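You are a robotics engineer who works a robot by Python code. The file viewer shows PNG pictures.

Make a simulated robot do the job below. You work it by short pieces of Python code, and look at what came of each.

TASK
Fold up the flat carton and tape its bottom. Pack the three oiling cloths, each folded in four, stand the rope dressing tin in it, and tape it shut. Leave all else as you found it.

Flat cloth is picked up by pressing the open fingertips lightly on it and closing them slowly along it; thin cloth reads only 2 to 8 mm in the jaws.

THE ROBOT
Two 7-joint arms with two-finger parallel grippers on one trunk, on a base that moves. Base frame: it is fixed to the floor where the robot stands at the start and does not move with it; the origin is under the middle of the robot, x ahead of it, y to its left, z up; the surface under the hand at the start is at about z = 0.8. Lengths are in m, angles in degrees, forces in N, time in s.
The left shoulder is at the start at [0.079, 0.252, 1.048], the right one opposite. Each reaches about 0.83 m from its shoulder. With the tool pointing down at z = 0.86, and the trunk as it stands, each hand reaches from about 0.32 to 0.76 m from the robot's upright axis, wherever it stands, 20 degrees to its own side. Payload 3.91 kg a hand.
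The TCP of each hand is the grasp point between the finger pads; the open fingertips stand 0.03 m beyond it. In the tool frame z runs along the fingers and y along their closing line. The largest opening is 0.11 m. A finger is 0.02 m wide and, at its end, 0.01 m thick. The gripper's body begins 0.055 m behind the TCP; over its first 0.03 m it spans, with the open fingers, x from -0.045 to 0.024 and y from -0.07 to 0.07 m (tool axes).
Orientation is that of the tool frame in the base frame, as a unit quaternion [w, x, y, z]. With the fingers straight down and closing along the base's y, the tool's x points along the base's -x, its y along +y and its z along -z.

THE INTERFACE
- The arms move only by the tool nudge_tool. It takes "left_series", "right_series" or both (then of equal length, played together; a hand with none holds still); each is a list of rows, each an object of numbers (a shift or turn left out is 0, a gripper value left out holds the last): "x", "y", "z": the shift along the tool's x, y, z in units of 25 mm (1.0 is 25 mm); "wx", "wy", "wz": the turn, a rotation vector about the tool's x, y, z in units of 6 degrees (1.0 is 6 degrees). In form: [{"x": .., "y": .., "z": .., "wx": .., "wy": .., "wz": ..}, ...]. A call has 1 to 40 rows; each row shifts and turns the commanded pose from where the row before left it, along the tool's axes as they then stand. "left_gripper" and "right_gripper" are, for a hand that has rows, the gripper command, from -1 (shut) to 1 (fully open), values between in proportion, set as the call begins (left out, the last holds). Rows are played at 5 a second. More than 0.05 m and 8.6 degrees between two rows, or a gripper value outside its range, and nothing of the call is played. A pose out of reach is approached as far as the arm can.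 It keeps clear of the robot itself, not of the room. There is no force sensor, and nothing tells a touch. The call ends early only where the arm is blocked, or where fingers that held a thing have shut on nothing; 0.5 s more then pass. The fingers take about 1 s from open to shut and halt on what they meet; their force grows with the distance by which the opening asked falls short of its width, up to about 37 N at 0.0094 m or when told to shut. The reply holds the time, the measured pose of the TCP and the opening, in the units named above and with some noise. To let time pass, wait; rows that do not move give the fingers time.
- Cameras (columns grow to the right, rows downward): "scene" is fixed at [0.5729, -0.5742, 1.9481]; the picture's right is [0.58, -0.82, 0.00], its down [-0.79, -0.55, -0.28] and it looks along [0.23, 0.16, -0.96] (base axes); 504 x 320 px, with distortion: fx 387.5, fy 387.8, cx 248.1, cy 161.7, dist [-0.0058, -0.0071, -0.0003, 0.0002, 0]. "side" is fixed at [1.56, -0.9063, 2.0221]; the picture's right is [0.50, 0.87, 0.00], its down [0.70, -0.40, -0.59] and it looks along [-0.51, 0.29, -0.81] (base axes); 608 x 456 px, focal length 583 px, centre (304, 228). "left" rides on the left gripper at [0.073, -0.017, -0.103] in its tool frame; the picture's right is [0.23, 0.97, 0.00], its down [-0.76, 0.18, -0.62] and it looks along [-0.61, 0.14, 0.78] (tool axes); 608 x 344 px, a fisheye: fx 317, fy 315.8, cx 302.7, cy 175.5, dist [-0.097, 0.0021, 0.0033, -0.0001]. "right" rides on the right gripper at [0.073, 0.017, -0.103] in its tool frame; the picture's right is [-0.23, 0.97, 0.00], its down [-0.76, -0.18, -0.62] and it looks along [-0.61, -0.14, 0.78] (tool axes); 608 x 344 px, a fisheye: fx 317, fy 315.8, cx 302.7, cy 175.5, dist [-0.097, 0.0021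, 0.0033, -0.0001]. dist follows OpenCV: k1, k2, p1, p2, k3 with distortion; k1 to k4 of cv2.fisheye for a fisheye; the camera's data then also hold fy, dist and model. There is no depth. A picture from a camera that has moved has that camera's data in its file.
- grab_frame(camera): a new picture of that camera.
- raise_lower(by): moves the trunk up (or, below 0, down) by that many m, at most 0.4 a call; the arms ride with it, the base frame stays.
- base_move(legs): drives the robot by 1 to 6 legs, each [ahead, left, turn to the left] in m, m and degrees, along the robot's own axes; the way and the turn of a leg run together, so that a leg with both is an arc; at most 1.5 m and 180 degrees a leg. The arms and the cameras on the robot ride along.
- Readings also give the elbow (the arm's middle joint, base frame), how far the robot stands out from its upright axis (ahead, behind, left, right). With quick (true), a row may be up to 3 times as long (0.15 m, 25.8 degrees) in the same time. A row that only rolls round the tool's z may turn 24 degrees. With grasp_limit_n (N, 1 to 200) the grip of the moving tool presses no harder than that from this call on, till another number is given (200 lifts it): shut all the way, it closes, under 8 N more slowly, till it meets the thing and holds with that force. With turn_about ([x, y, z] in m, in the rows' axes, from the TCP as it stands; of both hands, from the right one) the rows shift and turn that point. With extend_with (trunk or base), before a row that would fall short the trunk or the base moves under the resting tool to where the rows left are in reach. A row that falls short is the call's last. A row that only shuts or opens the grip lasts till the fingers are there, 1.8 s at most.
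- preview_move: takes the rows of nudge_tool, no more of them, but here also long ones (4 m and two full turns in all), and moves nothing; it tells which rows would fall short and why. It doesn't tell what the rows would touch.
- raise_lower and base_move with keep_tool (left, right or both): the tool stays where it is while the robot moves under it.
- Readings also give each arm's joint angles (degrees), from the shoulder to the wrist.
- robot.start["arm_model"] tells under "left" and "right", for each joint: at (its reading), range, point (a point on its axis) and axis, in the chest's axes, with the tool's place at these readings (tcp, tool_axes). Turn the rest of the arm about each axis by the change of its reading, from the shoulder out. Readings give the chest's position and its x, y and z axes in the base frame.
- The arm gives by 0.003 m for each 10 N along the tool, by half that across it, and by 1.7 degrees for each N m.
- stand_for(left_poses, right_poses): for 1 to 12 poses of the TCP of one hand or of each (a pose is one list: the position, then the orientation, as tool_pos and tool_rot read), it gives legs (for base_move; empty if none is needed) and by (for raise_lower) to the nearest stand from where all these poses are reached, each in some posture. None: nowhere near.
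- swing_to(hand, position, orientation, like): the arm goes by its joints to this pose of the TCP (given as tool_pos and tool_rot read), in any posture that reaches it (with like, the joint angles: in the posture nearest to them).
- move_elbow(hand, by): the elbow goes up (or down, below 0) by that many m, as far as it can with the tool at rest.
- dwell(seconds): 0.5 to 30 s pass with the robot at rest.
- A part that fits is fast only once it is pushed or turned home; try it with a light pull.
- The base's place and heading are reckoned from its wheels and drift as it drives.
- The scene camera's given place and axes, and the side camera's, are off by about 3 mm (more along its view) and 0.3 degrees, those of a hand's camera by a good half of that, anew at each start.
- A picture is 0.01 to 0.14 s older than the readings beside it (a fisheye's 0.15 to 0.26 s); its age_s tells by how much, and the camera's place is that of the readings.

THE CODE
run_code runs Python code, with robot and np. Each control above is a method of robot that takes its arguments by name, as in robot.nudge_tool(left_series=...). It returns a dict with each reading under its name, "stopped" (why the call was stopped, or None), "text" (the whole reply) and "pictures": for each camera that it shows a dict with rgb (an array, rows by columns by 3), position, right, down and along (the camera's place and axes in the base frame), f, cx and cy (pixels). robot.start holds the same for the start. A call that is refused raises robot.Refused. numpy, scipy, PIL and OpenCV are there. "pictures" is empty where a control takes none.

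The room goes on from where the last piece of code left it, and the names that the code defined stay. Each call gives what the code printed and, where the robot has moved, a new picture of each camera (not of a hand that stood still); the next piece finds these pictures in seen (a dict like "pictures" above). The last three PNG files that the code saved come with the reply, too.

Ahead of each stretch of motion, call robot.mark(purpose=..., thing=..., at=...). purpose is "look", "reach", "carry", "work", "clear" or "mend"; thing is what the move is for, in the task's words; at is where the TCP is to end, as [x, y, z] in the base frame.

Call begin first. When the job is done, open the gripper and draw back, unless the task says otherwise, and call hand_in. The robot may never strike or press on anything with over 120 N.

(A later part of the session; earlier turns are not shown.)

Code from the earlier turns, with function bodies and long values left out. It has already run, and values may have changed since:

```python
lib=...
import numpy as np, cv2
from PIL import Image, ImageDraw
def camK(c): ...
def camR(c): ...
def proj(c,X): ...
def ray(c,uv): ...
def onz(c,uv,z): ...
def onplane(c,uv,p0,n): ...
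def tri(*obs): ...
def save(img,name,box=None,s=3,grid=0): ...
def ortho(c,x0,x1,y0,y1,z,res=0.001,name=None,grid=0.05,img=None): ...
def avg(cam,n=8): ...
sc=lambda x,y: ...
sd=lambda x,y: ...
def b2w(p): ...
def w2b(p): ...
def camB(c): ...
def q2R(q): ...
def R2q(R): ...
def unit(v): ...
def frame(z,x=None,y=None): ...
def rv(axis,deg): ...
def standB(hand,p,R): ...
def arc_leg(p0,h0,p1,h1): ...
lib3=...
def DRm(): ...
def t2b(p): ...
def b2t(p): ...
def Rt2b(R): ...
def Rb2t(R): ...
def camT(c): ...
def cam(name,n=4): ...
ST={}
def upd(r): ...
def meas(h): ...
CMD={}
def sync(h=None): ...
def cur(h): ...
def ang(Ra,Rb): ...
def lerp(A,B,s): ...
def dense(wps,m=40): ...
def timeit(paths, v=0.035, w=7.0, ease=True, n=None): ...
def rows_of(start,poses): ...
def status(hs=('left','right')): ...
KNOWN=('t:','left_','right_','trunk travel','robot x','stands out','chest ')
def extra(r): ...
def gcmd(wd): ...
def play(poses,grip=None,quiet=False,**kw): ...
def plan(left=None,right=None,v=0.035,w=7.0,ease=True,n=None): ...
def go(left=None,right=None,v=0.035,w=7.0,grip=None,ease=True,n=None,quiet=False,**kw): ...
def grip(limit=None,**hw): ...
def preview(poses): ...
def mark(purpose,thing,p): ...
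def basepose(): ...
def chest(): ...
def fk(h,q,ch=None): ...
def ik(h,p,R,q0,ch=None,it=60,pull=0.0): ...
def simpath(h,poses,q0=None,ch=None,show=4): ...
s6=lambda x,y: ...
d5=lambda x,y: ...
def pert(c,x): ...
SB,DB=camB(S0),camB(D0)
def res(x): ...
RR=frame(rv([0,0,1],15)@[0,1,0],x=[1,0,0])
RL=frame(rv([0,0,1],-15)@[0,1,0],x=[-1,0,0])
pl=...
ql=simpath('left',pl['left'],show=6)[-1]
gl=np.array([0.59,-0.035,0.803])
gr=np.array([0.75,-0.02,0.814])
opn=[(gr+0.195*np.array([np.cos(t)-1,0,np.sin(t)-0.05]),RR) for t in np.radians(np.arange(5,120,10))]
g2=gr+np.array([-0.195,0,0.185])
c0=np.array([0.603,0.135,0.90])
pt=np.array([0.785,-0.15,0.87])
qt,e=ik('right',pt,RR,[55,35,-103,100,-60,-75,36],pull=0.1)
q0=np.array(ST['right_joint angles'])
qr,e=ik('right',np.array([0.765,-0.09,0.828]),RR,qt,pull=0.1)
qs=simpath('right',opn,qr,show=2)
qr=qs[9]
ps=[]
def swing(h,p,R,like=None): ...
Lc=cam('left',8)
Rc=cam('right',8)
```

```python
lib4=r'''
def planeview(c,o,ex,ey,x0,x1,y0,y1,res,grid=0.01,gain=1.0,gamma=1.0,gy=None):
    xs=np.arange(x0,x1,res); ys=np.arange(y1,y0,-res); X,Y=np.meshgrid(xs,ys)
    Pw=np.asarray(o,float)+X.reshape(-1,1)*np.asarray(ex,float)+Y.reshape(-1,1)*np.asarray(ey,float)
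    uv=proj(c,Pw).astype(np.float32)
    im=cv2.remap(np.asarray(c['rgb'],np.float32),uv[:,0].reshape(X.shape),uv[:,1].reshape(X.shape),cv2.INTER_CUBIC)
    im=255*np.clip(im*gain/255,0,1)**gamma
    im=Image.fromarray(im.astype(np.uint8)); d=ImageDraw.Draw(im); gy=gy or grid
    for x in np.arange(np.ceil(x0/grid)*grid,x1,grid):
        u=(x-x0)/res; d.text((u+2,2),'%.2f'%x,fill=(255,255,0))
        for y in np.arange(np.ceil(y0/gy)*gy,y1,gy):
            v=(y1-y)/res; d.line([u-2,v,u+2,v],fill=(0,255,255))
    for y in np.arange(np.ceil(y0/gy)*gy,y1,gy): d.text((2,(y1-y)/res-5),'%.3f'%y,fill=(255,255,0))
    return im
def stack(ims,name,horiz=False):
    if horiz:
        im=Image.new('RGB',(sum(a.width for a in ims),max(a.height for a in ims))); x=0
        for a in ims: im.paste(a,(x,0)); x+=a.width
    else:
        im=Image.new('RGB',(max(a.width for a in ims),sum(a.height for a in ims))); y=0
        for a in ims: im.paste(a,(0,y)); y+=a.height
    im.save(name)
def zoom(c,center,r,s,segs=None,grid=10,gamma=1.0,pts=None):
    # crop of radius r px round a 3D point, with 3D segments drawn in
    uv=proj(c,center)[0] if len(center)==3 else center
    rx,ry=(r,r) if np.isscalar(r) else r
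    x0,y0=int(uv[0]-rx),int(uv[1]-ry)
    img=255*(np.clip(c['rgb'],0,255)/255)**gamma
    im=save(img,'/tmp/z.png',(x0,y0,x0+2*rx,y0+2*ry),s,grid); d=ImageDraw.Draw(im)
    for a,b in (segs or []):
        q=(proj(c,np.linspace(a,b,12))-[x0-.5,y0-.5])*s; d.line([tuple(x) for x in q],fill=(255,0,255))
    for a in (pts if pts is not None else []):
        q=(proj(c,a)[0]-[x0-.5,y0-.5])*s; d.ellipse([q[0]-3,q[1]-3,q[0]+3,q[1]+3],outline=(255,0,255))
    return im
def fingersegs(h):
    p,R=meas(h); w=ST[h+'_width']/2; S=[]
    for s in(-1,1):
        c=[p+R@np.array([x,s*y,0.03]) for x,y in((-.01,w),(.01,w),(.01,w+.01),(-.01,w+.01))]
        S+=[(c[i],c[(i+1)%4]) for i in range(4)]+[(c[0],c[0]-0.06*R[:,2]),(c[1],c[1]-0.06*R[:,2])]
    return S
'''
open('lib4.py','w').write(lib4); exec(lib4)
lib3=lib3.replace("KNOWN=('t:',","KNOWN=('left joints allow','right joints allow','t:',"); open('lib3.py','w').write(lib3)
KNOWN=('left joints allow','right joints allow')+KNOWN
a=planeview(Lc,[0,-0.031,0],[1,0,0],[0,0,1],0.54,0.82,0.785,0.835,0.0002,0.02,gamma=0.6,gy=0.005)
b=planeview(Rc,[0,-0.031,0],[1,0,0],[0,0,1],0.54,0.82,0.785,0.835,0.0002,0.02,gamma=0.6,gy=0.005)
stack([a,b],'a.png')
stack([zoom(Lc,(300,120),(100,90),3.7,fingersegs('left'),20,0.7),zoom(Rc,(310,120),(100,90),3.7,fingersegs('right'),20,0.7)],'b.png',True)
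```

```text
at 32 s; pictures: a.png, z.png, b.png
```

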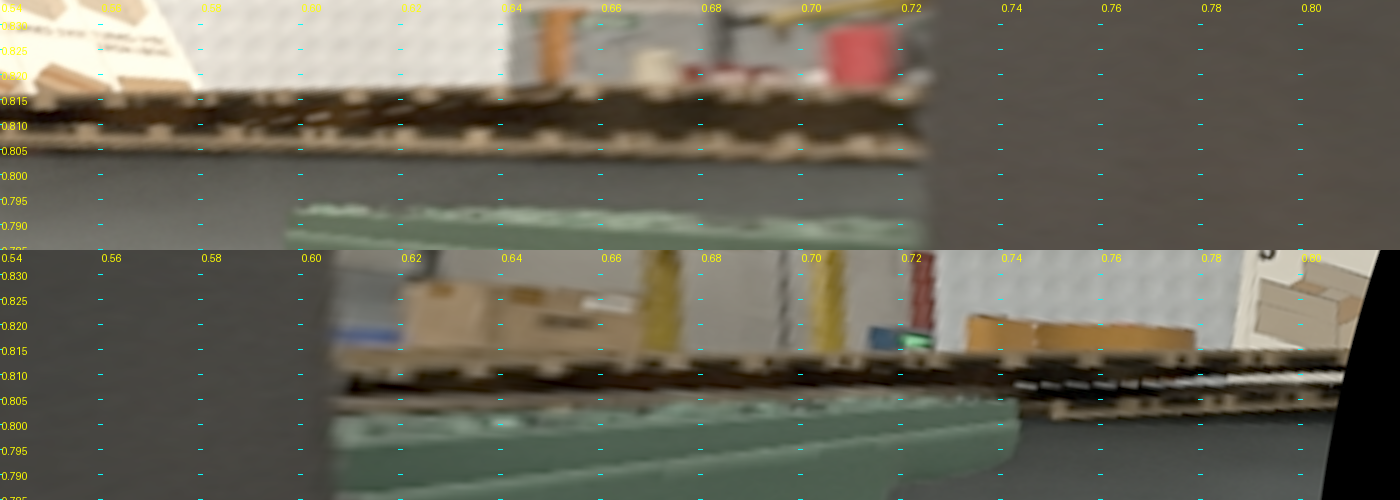

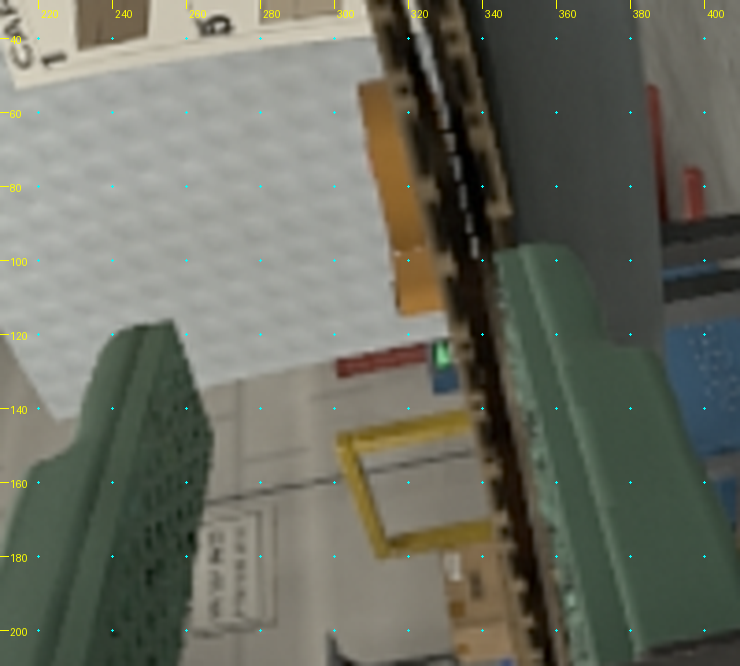

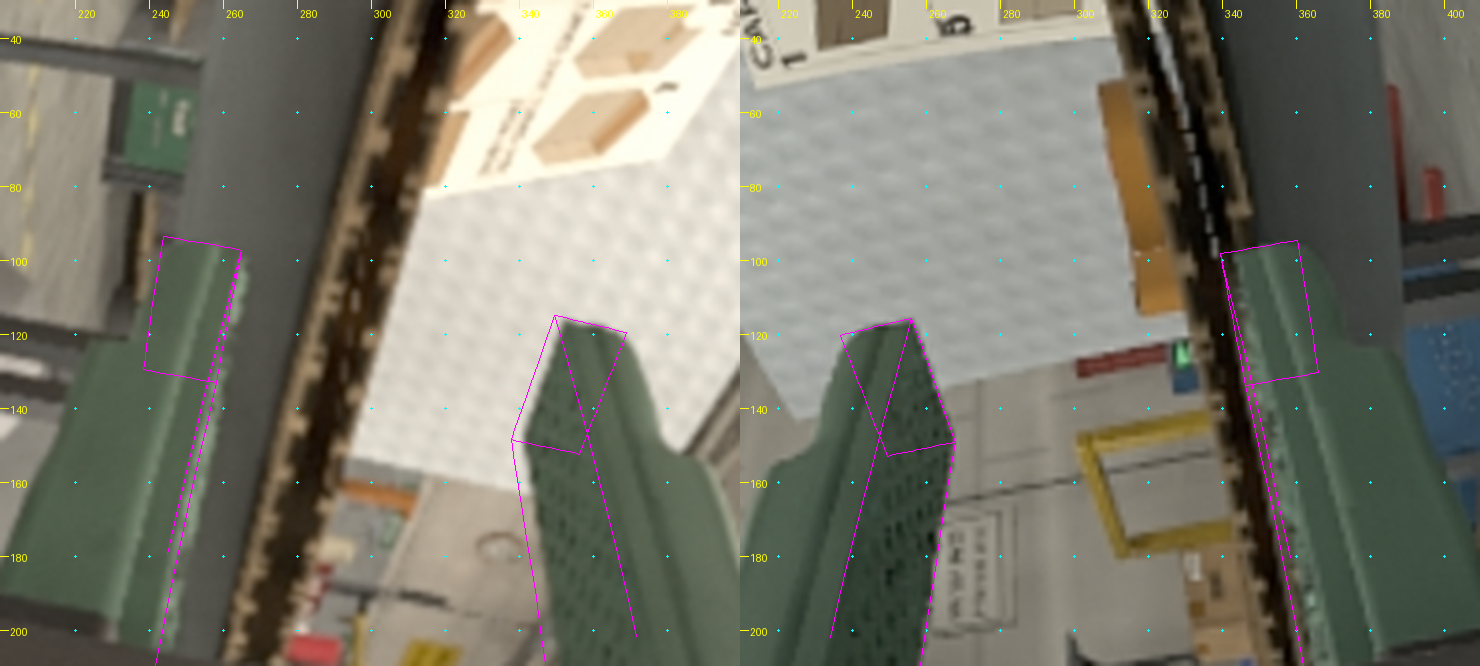

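```python
lib4=lib4.replace("im=save(img,'/tmp/z.png',","im=save(img,None,"); open('lib4.py','w').write(lib4); exec(lib4)
lib=lib.replace("    im.save(name)\n    return im\ndef ortho","    if name: im.save(name)\n    return im\ndef ortho"); open('lib.py','w').write(lib); exec(lib)
RL=frame([0,1,0],x=[-1,0,0]); RR=frame(rv([0,0,1],5)@[0,1,0],x=[1,0,0])
pa=plan(left=[([0.585,-0.072,0.8055],RL)],right=[([0.775,-0.072,0.8135],RR)],v=0.01,w=4)
preview(pa)
mark('reach','flat carton',[0.585,-0.055,0.8055])
play(pa,grip={'left':0.014,'right':0.014})
Lc=cam('left',8); Rc=cam('right',8)
stack([zoom(Lc,(300,110),(70,80),5,fingersegs('left'),20,0.7),zoom(Rc,(310,110),(70,80),5,fingersegs('right'),20,0.7)],'b.png',True)
a=planeview(Lc,[0,-0.031,0],[1,0,0],[0,0,1],0.54,0.82,0.785,0.835,0.0002,0.02,gamma=0.6,gy=0.005)
b=planeview(Rc,[0,-0.031,0],[1,0,0],[0,0,1],0.54,0.82,0.785,0.835,0.0002,0.02,gamma=0.6,gy=0.005)
stack([a,b],'a.png')
```

```text
every row is in reach
left p [ 0.5858 -0.0721  0.8064] z [0.005 1.    0.   ] x [-1.     0.005 -0.001] err mm [ 0.8 -0.1  0.9] deg 0.3 w 0.0137 q [62.9, 18.0, -122.2, 85.1, -43.1, -93.8, 39.0] elb [ 0.36 -0.26  1.02]
right p [ 0.7752 -0.0726  0.8134] z [-0.089  0.996  0.001] x [0.996 0.089 0.001] err mm [ 0.2 -0.6 -0.1] deg 0.1 w 0.0141 q [47.9, 24.0, -99.0, 87.1, -60.7, -79.1, 27.7] elb [ 1.05 -0.31  0.97]
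at 34 s; pictures: scene, right, left, side, b.png, a.png
```

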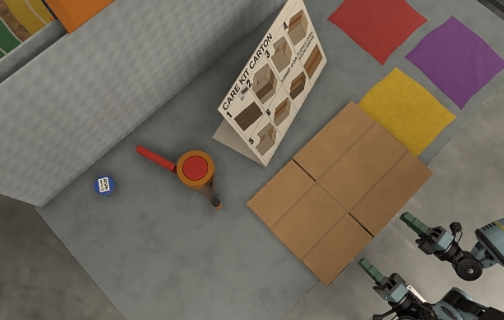

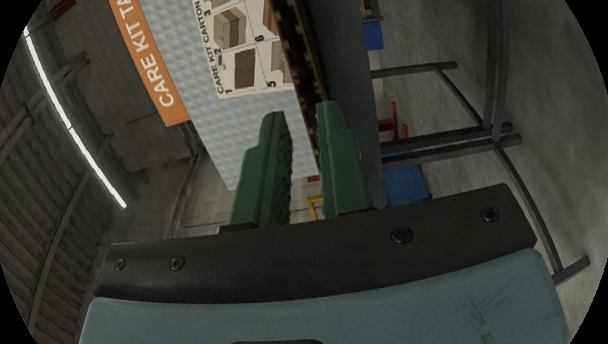

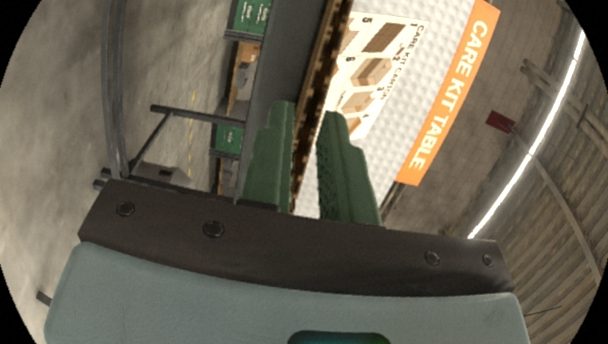

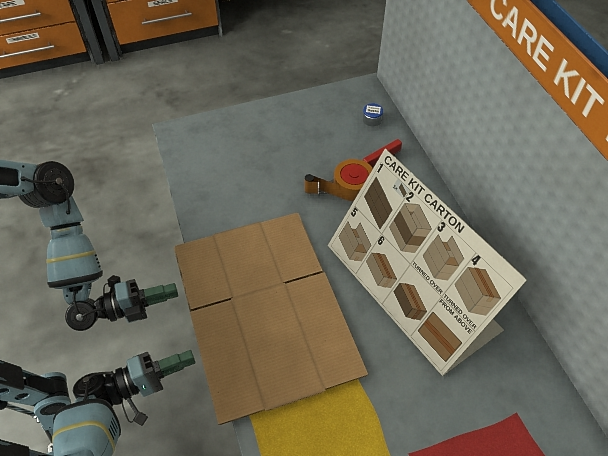

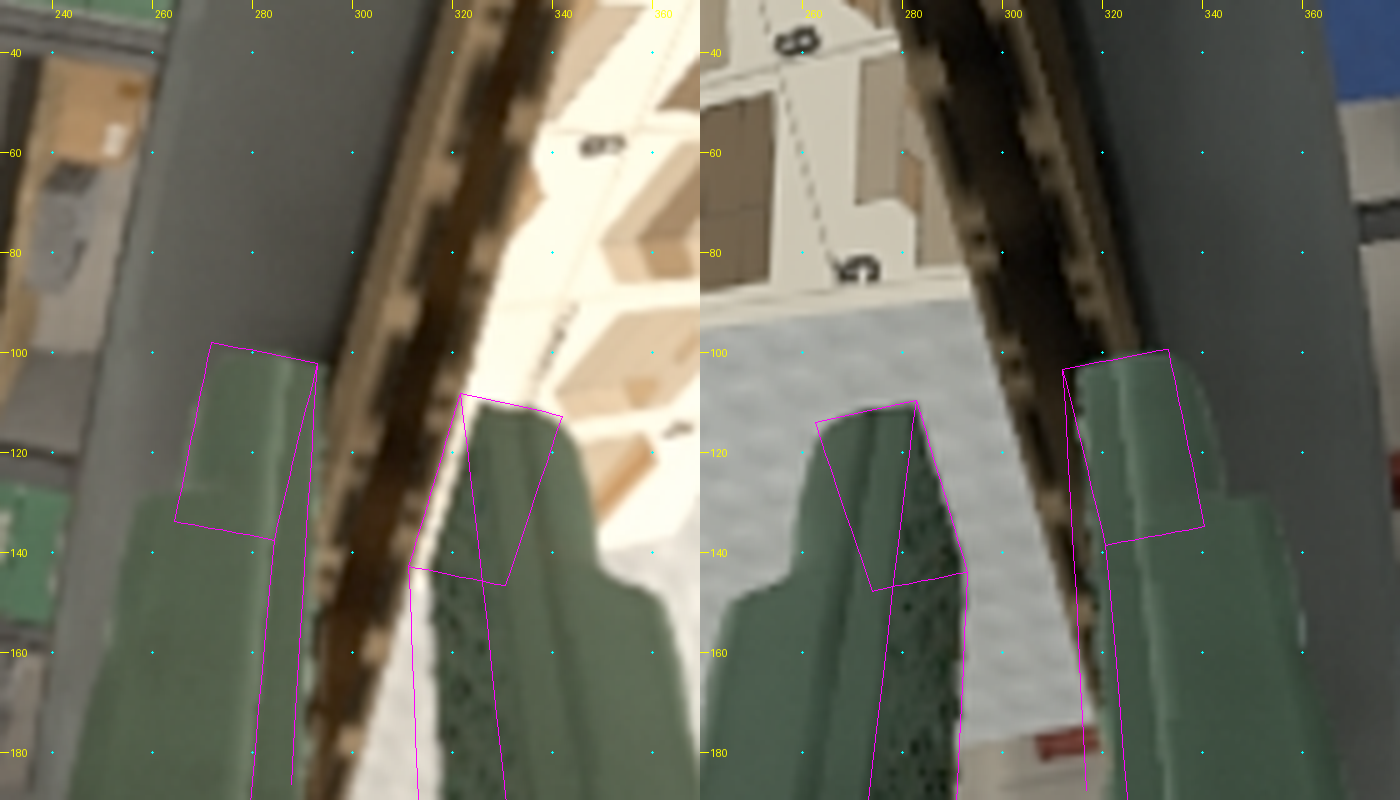

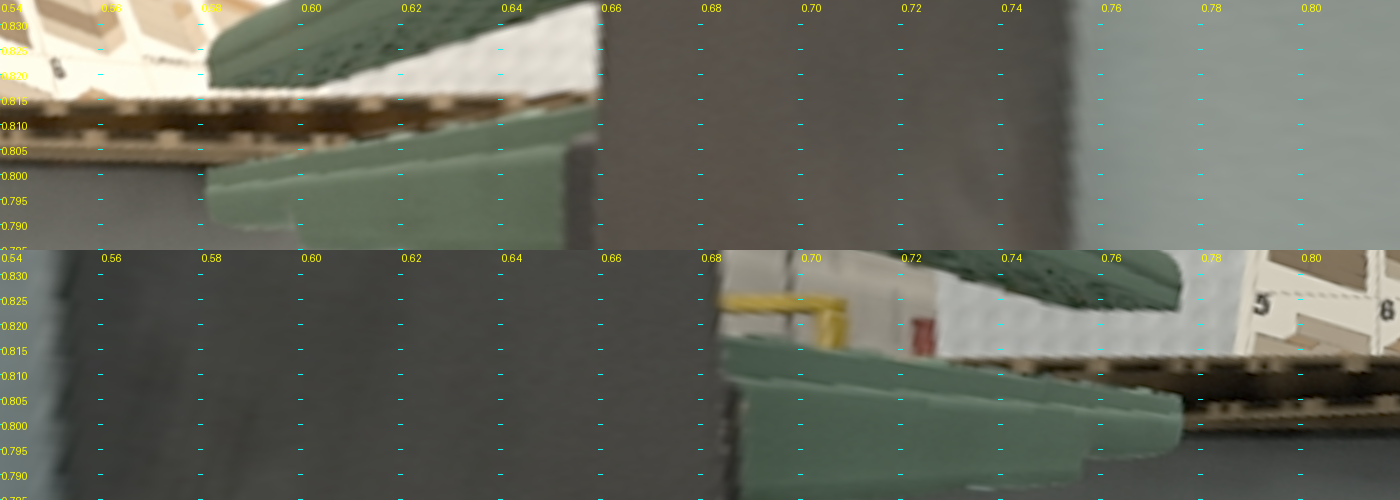

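```python
go(left=[([0.585,-0.066,0.8025],RL),([0.585,-0.054,0.8025],RL)],right=[([0.775,-0.066,0.8135],RR),([0.775,-0.054,0.8135],RR)],v=0.005)
grip(20,left=0.0)
Lc=cam('left',8); Rc=cam('right',8)
stack([zoom(Lc,(300,110),(70,80),5,None,20,0.7),zoom(Rc,(310,110),(70,80),5,None,20,0.7)],'b.png',True)
```

```text
left p [ 0.5849 -0.0536  0.8038] z [0.006 1.    0.   ] x [-1.     0.006 -0.003] err mm [-0.1  0.4  1.3] deg 0.4 w 0.0137 q [63.3, 17.4, -121.3, 81.8, -42.6, -90.8, 40.2] elb [ 0.36 -0.26  1.02]
right p [ 0.7748 -0.0543  0.8131] z [-0.087  0.996  0.001] x [ 0.996  0.087 -0.   ] err mm [-0.2 -0.3 -0.4] deg 0.1 w 0.0141 q [48.9, 23.2, -98.0, 84.5, -59.9, -76.8, 28.7] elb [ 1.05 -0.31  0.98]
left p [ 0.5853 -0.0535  0.8056] z [0.003 1.    0.007] x [-1.     0.003  0.006] err mm [0.3 0.5 3.1] deg 0.6 w 0.0027 q [63.4, 17.3, -121.3, 81.8, -42.7, -91.1, 39.7] elb [ 0.36 -0.26  1.02]
at 36 s; pictures: scene, right, left, side, b.png
```

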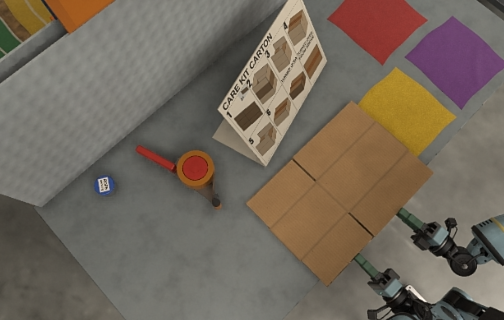

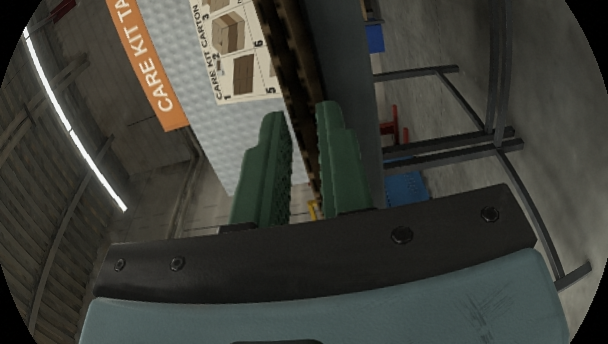

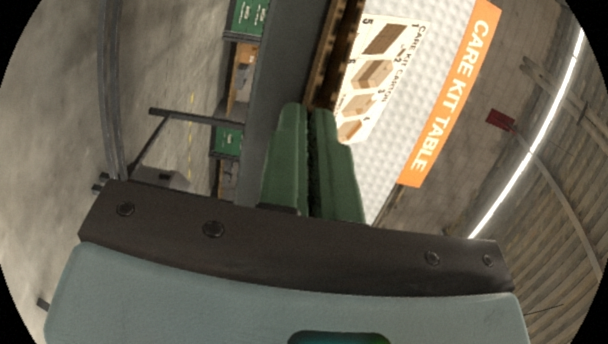

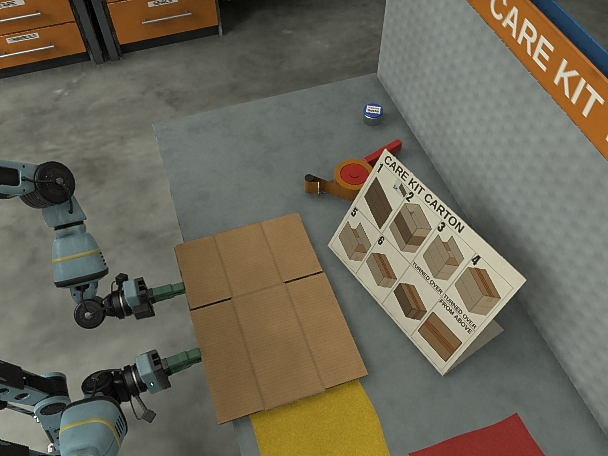

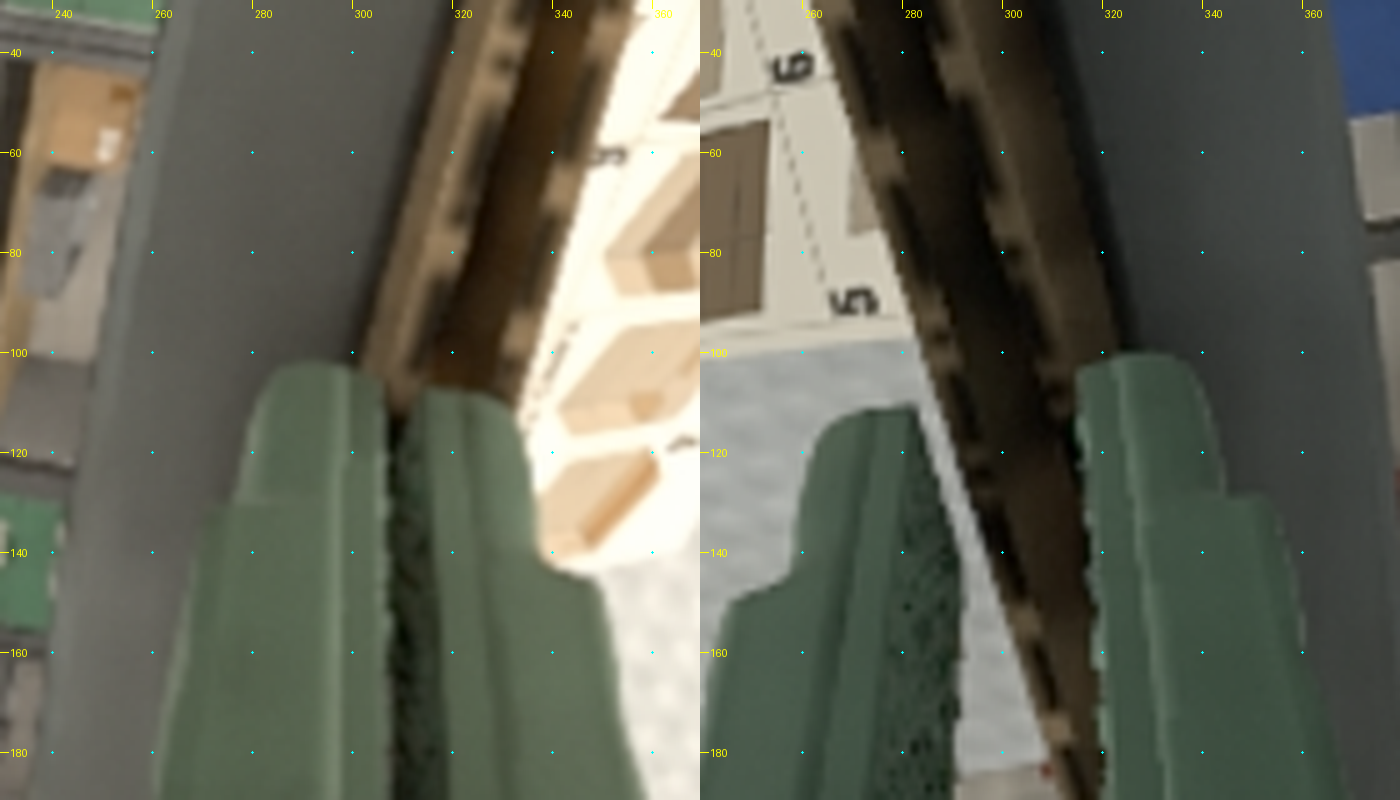

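```python
a=planeview(Lc,[0,-0.028,0],[1,0,0],[0,0,1],0.52,0.84,0.785,0.835,0.00022,0.02,gamma=0.55,gy=0.005)
b=planeview(Rc,[0,-0.028,0],[1,0,0],[0,0,1],0.52,0.84,0.785,0.835,0.00022,0.02,gamma=0.5,gy=0.005)
stack([a,b],'a.png')
S=cam('scene',8); D=cam('side',8)
stack([ortho(D,0.44,0.98,-0.12,0.1,0.812,0.0004,None,0.05),ortho(DB,0.44,0.98,-0.12,0.1,0.812,0.0004,None,0.05)],'b.png')
```

```text
at 36 s; pictures: a.png, b.png
```

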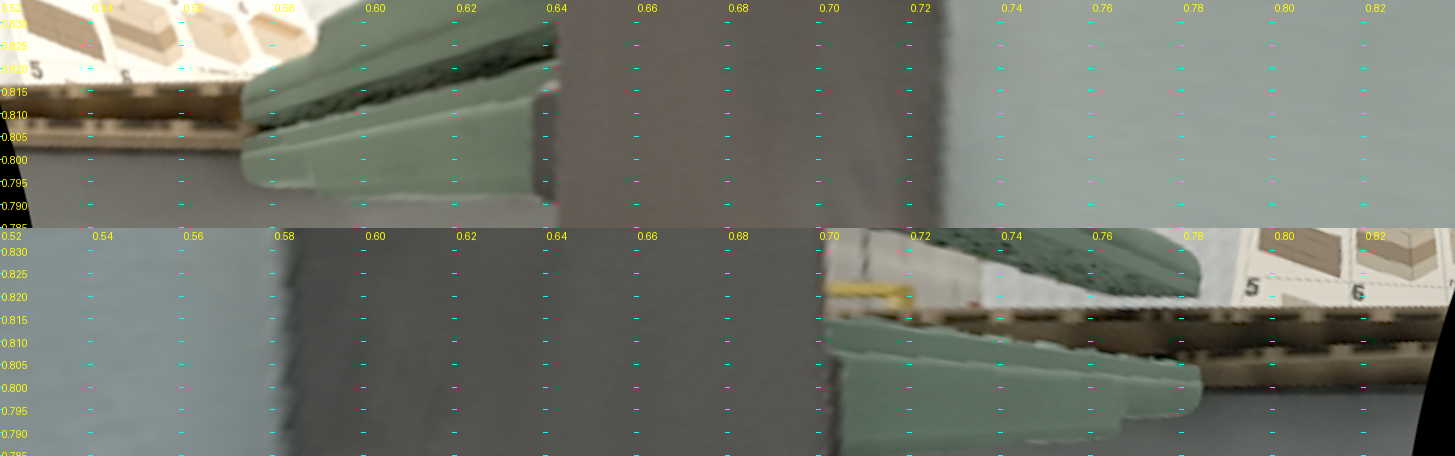

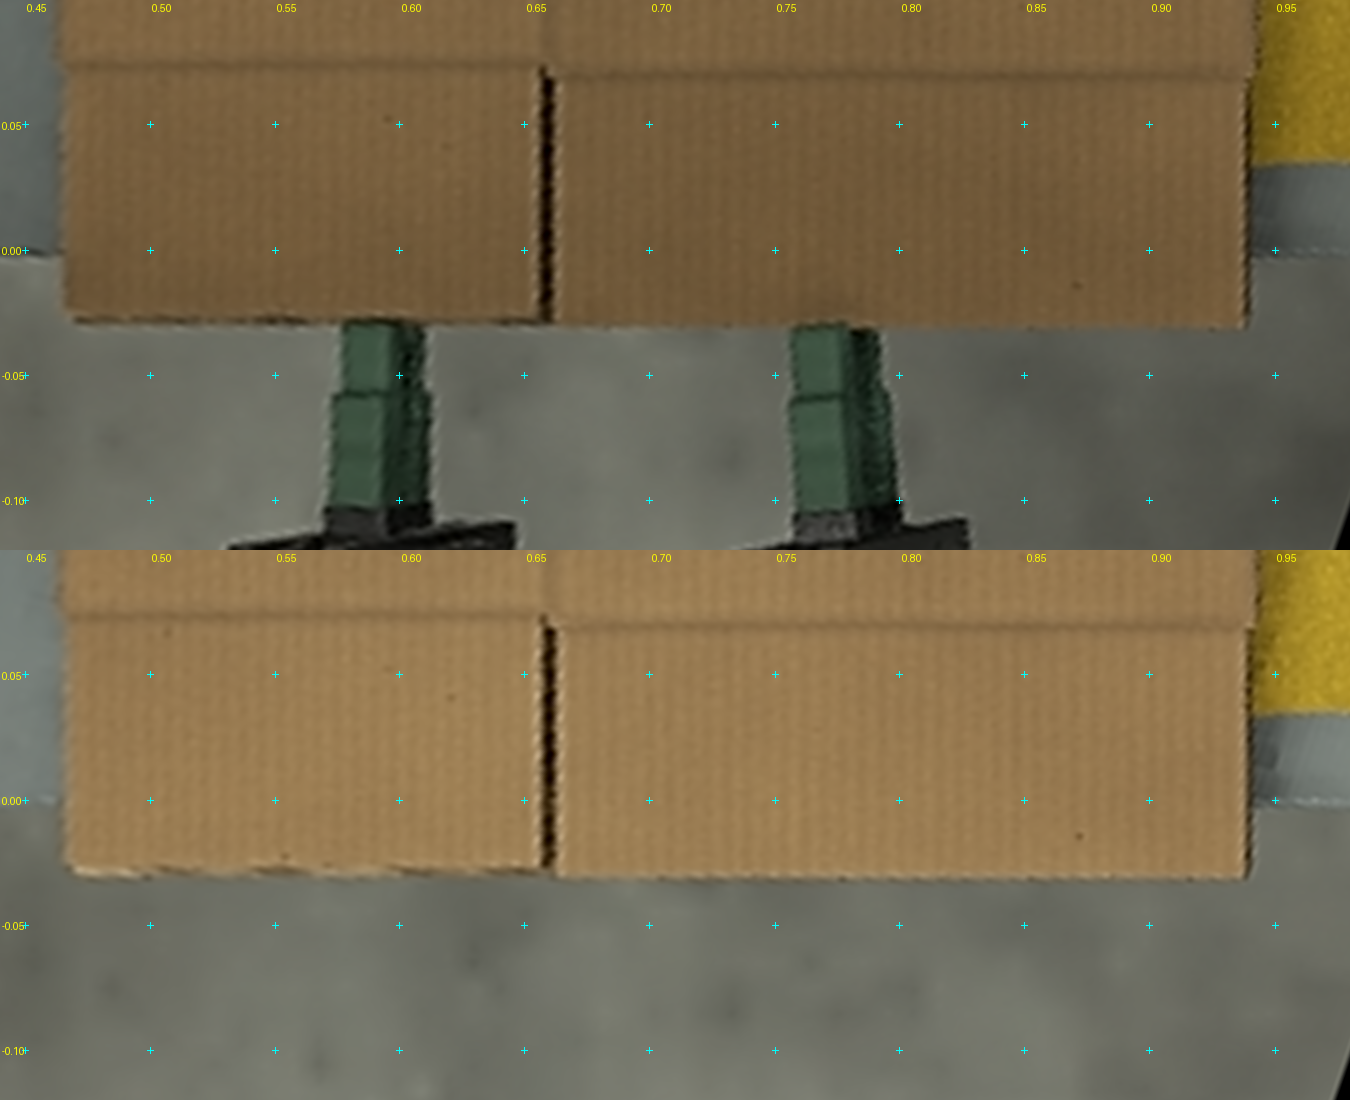

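```python
mark('work','flat carton',[0.775,-0.052,0.829])
go(right=[([0.775,-0.0565,0.815],RR),([0.775,-0.0565,0.819],RR),([0.775,-0.053,0.821],RR),([0.775,-0.052,0.829],RR)],v=0.003,ease=False)
Lc=cam('left',8); Rc=cam('right',8)
a=planeview(Lc,[0,-0.028,0],[1,0,0],[0,0,1],0.52,0.84,0.785,0.85,0.00022,0.02,gamma=0.55,gy=0.005)
b=planeview(Rc,[0,-0.028,0],[1,0,0],[0,0,1],0.52,0.84,0.785,0.85,0.00022,0.02,gamma=0.5,gy=0.005)
stack([a,b],'a.png')
```

```text
right p [ 0.7744 -0.0523  0.8293] z [-0.089  0.996  0.001] x [0.996 0.089 0.001] err mm [-0.6 -0.3  0.3] deg 0.1 w 0.0144 q [49.7, 24.5, -97.1, 88.1, -58.8, -76.8, 26.0] elb [ 1.05 -0.3   0.98]
at 38 s; pictures: scene, right, side, a.png
```

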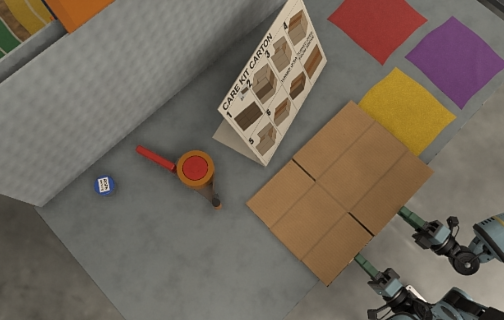

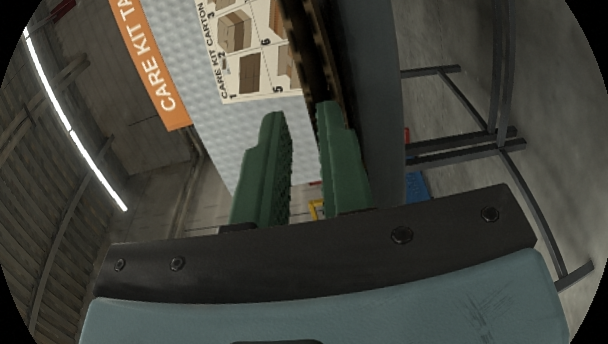

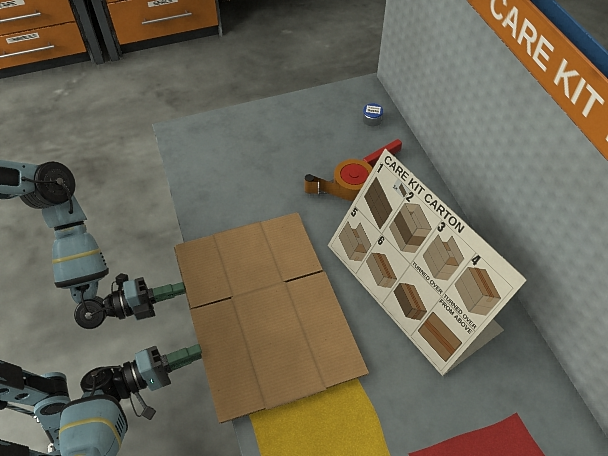

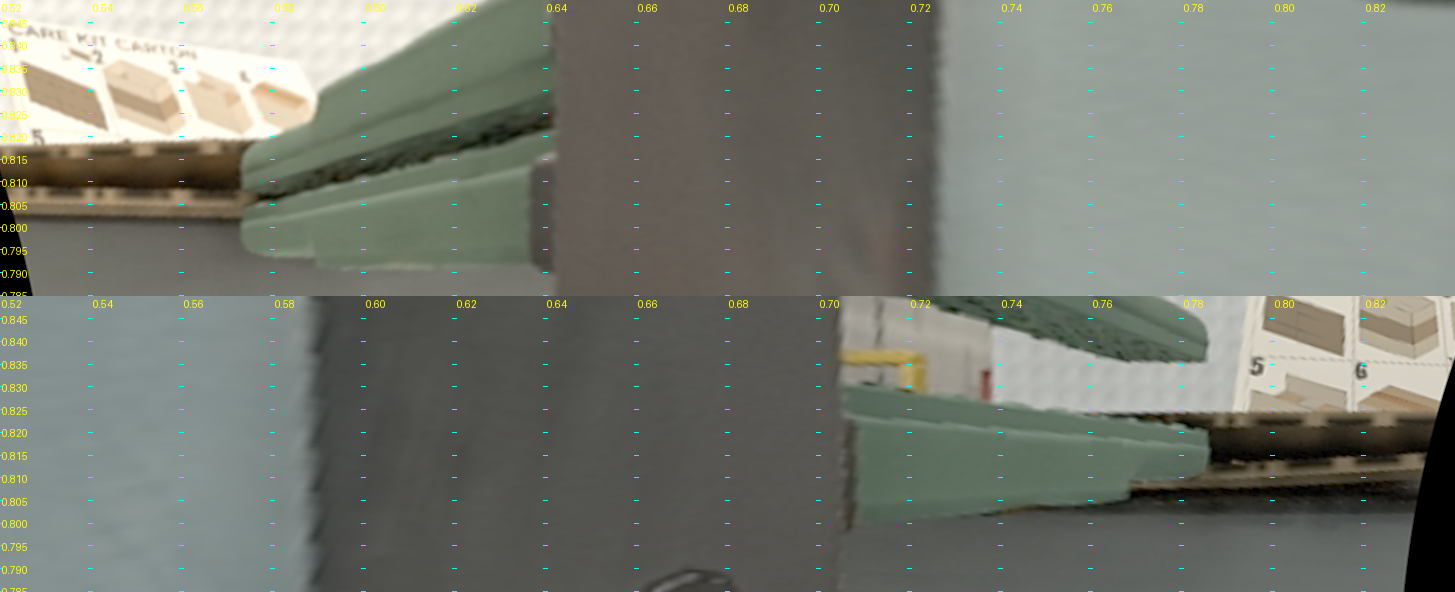

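```python
go(right=[([0.775,-0.052,0.838],RR),([0.774,-0.035,0.843],RR),([0.773,-0.012,0.847],RR)],v=0.006,ease=False)
grip(20,right=0.0)
Lc=cam('left',8); Rc=cam('right',8)
a=planeview(Lc,[0,-0.028,0],[1,0,0],[0,0,1],0.52,0.84,0.785,0.87,0.00022,0.02,gamma=0.55,gy=0.005)
b=planeview(Rc,[0,-0.028,0],[1,0,0],[0,0,1],0.52,0.84,0.785,0.87,0.00022,0.02,gamma=0.5,gy=0.005)
stack([a,b],'a.png')
```

```text
right p [ 0.7732 -0.0126  0.8468] z [-0.09   0.996  0.002] x [0.996 0.09  0.003] err mm [ 0.2 -0.6 -0.2] deg 0.2 w 0.0144 q [53.7, 23.8, -95.5, 86.0, -55.3, -73.0, 25.7] elb [ 1.05 -0.29  0.99]
right p [ 0.7722 -0.0122  0.8468] z [-0.091  0.996 -0.01 ] x [0.996 0.091 0.002] err mm [-0.8 -0.2 -0.2] deg 0.6 w 0.003 q [53.8, 23.9, -95.4, 86.3, -54.7, -72.6, 25.2] elb [ 1.05 -0.29  0.99]
at 41 s; pictures: scene, right, side, a.png
```

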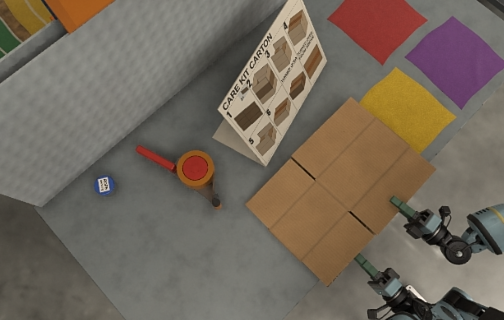

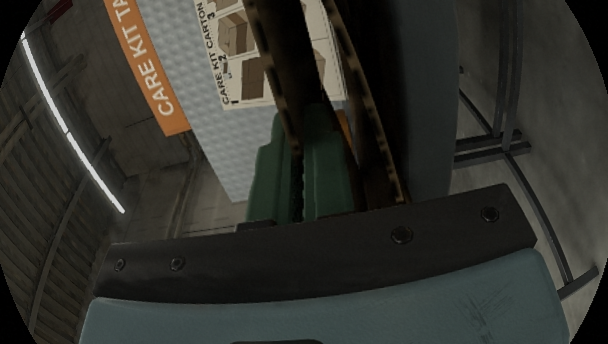

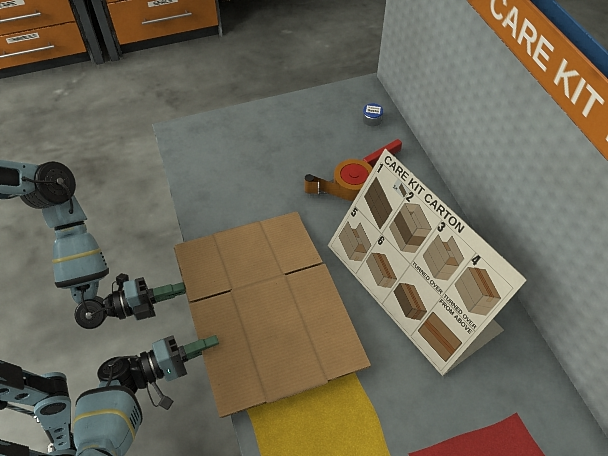

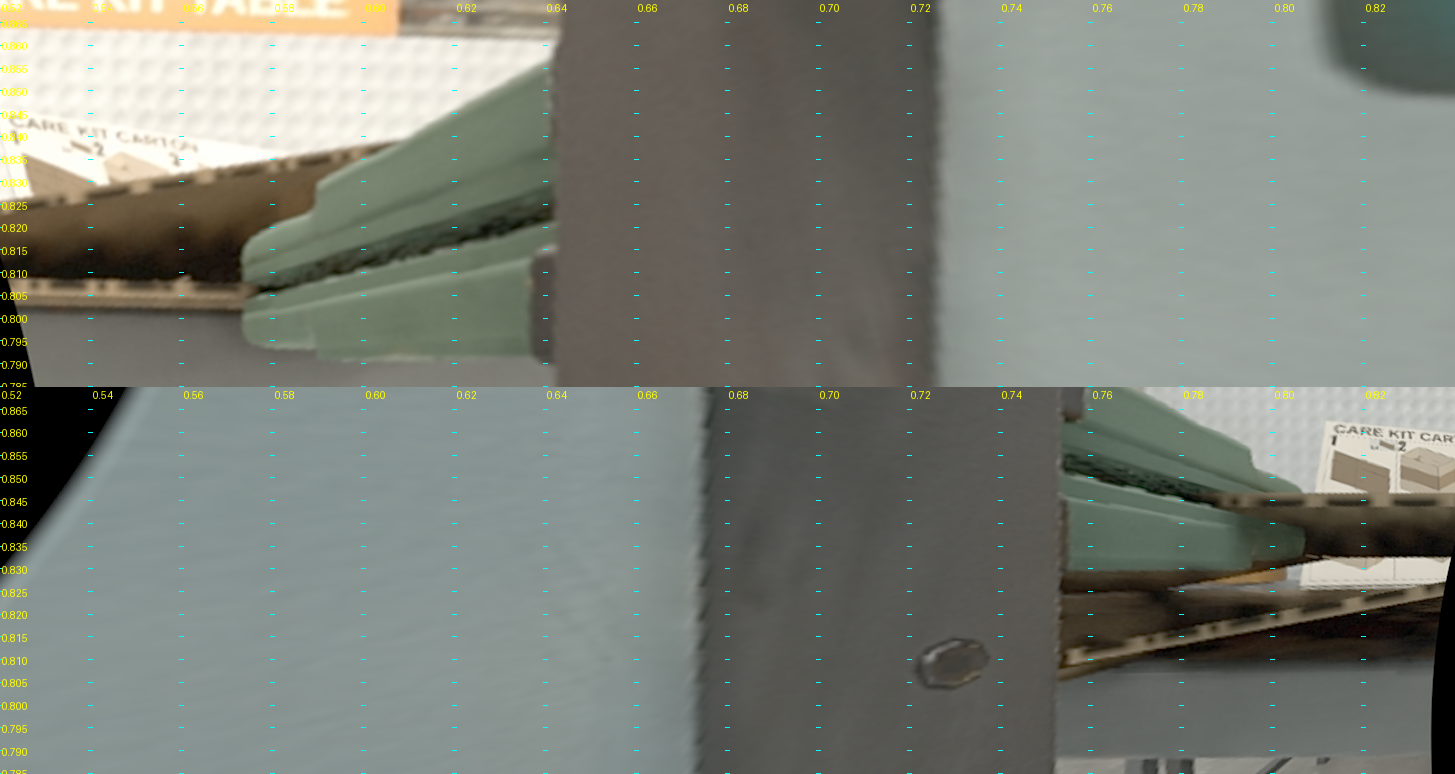

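```python
mark('reach','flat carton',[0.585,-0.035,0.8055])
go(left=[([0.585,-0.054,0.8050],RL)],grip={'left':0.013},n=3,quiet=True)
go(left=[([0.585,-0.0345,0.8050],RL)],v=0.008)
grip(20,left=0.0)
Lc=cam('left',8)
a=planeview(Lc,[0,-0.028,0],[1,0,0],[0,0,1],0.48,0.80,0.785,0.87,0.00022,0.02,gamma=0.55,gy=0.005)
stack([a],'a.png')
pr=cur('right')[0]
th0=np.radians(11.5)
def arcR(th): return pr+0.197*np.array([np.cos(np.radians(th))-np.cos(th0),0,np.sin(np.radians(th))-np.sin(th0)])
po=plan(right=[(arcR(t),RR) for t in np.arange(20,121,10)],v=0.02)
preview(po)
```

```text
left p [ 0.5858 -0.0343  0.8062] z [ 0.002  1.    -0.001] x [-1.     0.002 -0.004] err mm [0.8 0.2 1.2] deg 0.3 w 0.0129 q [64.1, 16.9, -119.9, 79.5, -41.8, -88.0, 40.5] elb [ 0.36 -0.26  1.02]
left p [ 0.5858 -0.0343  0.807 ] z [0.002 1.    0.007] x [-1.     0.002  0.002] err mm [0.8 0.2 2. ] deg 0.4 w 0.0027 q [64.1, 16.8, -120.0, 79.2, -42.2, -88.3, 40.4] elb [ 0.37 -0.26  1.02]
right hand would fall short: row 19, 20 (row 19: the arm would meet the robot's body; short by 0.018 m and 0.0 degrees; no clear posture reaches the last pose from here; it does with the base 0.071 m ahead and 0.071 to the left; it does with the tool turned by [-11.0, 1.0, 11.0] degrees about the base axes; with extend_with the robot looks for a place from which the rows are in reach)
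at 45 s; pictures: scene, left, side, a.png
```

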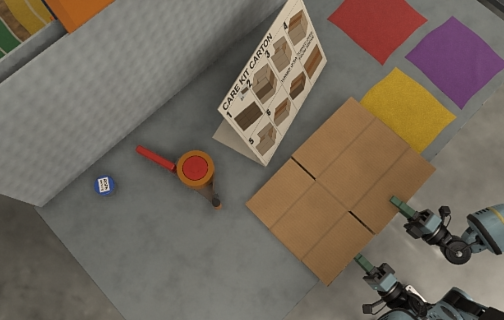

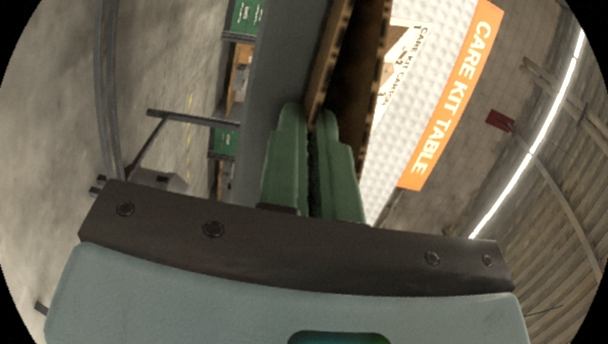

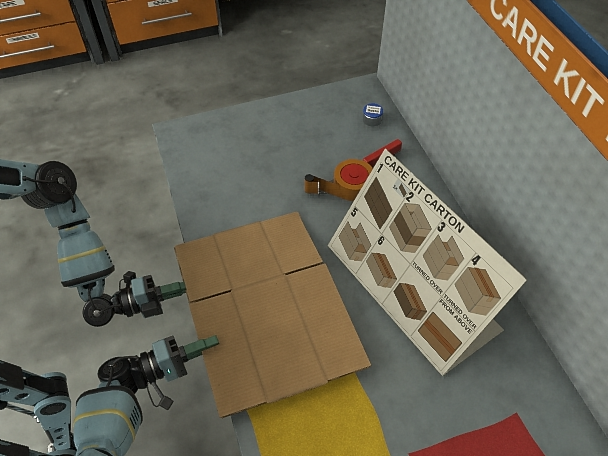

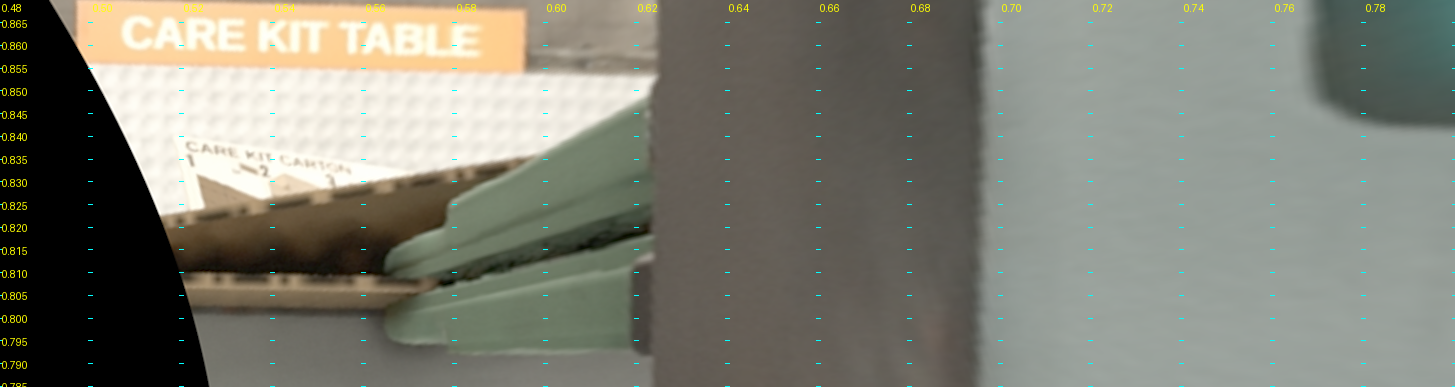

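```python
pl0=cur('left')[0]; th0=np.radians(11)
ths=list(np.linspace(11,115,14)[1:])+[107,98,90]
sh=[np.array([0.08,0,0.012])*np.clip((t-45)/70,0,1) for t in ths[:13]]+[np.array([0.08,0,0.012])]*3
sh=[s+np.array([0,0,0.008])*min(1,(i+1)/6) for i,s in enumerate(sh)]
po=plan(left=[(pl0+s,RL) for s in sh],right=[(arcR(t)+s,RR) for t,s in zip(ths,sh)],v=0.018)
print(len(po['left'])); preview(po)
mark('work','flat carton',po['right'][-1][0])
play(po)
```

```text
23
every row is in reach
left p [ 0.6653 -0.0344  0.8258] z [0.001 1.    0.001] x [-1.     0.001  0.003] err mm [0.3 0.1 0.8] deg 0.2 w 0.0027 q [64.3, 6.8, -117.8, 75.6, -37.4, -90.0, 34.6] elb [ 0.42 -0.25  1.02]
right p [ 0.66   -0.0129  1.0258] z [-0.089  0.996  0.001] x [ 0.996  0.089 -0.001] err mm [ 0.4 -0.9 -0.6] deg 0.1 w 0.003 q [64.8, 12.7, -87.2, 102.9, -37.7, -84.3, -2.1] elb [ 0.98 -0.23  1.03]
at 50 s; pictures: scene, right, left, side
```

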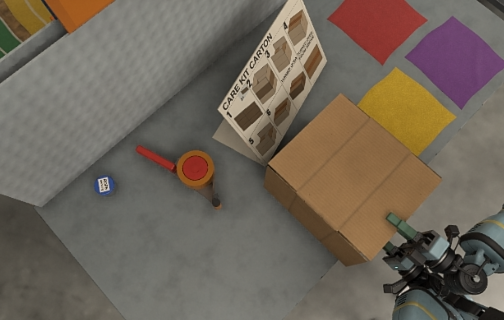

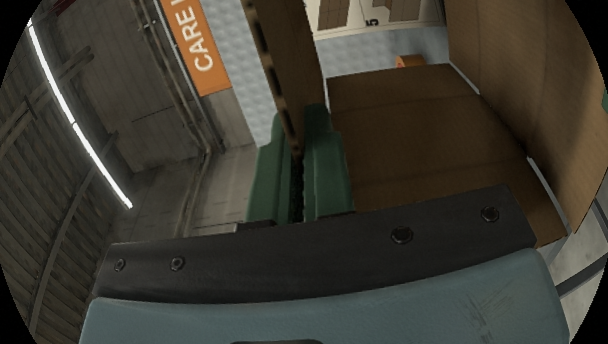

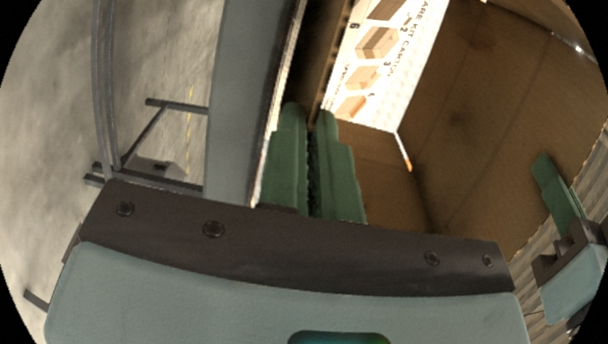

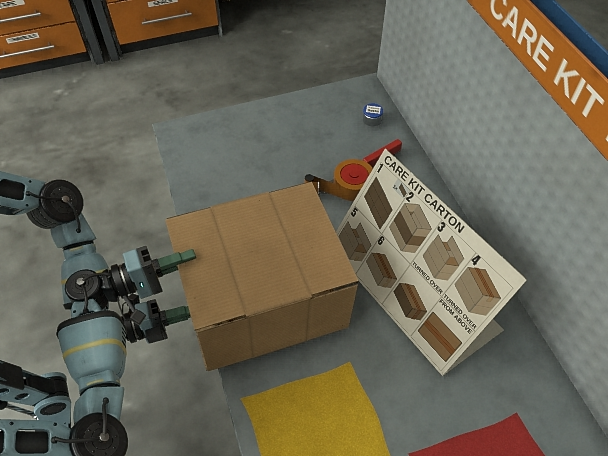

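```python
c0=np.array([0.683,0.135,0.925]); A=dict(left=cur('left'),right=cur('right'))
wp={'left':[],'right':[]}
for s in np.linspace(0,1,13)[1:]:
    a=np.radians(90*s); Q=rv([1,0,0],-90*s)
    c=np.array([0.683-0.013*s,0.135-0.205*s,0.825+0.165*np.sin(a)+0.1*np.cos(a)+0.008*min(1,3*s)])
    for h in wp: wp[h].append((c+Q@(A[h][0]-c0),Q@A[h][1]))
ps=plan(left=wp['left'],right=wp['right'],v=0.025,w=4.5)
print(len(ps['left'])); preview(ps)
_=simpath('left',ps['left'],show=7); _=simpath('right',ps['right'],show=7)
print(ps['left'][-1][0],ps['right'][-1][0])
```

```text
23
every row is in reach
left 0 [  61.   10. -111.   80.  -41.  -88.   29.] elb [ 0.41 -0.26  1.01] 
left 7 [ 35.  12. -64. 126. -32. -94. -33.] elb [ 0.39 -0.37  0.93] 
left 12 [  24.  -21.  -42.  135.  -42. -113.  -82.] elb [ 0.58 -0.42  0.94] FAIL 0.032
left 13 [  27.  -21.  -39.  134.  -46. -113.  -89.] elb [ 0.58 -0.4   0.95] FAIL 0.087
left 14 [  30.  -21.  -37.  133.  -52. -113.  -97.] elb [ 0.57 -0.38  0.95] FAIL 0.146
left 15 [  35.  -21.  -34.  132.  -61. -113. -107.] elb [ 0.57 -0.36  0.96] FAIL 0.215
left 16 [  41.  -21.  -31.  128.  -72. -113. -118.] elb [ 0.57 -0.33  0.98] FAIL 0.290
left 17 [  48.  -21.  -27.  124.  -85. -113. -128.] elb [ 0.57 -0.3   1.  ] FAIL 0.361
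left 18 [  56.  -21.  -23.  118.  -99. -113. -137.] elb [ 0.57 -0.27  1.03] FAIL 0.425
left 19 [  64.  -21.  -16.  111. -112. -113. -147.] elb [ 0.56 -0.24  1.06] FAIL 0.473
left 20 [  71.  -21.   -9.  105. -124. -113. -157.] elb [ 0.56 -0.22  1.1 ] FAIL 0.503
left 21 [  76.  -21.   -2.  100. -133. -113. -166.] elb [ 0.56 -0.21  1.12] FAIL 0.513
left 22 [  78.  -21.    1.   98. -136. -113. -170.] elb [ 0.55 -0.2   1.13] FAIL 0.513
right 0 [ 64.  12. -84. 105. -36. -84.  -6.] elb [ 0.98 -0.23  1.03] 
right 7 [  60.   -5.  -48.  111.  -13. -100.  -46.] elb [ 0.89 -0.24  1.02] 
right 14 [113.   9. -81.  88.  69. -90. -13.] elb [ 0.96 -0.16  1.3 ] 
right 21 [116.  -1. -94.  55. 104. -89. -33.] elb [ 0.9  -0.17  1.31] 
right 22 [116.  -2. -95.  52. 106. -90. -35.] elb [ 0.9  -0.17  1.31] 
[ 0.652  -0.17    1.1675] [0.6466 0.0314 1.145 ]
at 50 s; pictures: scene, side
```

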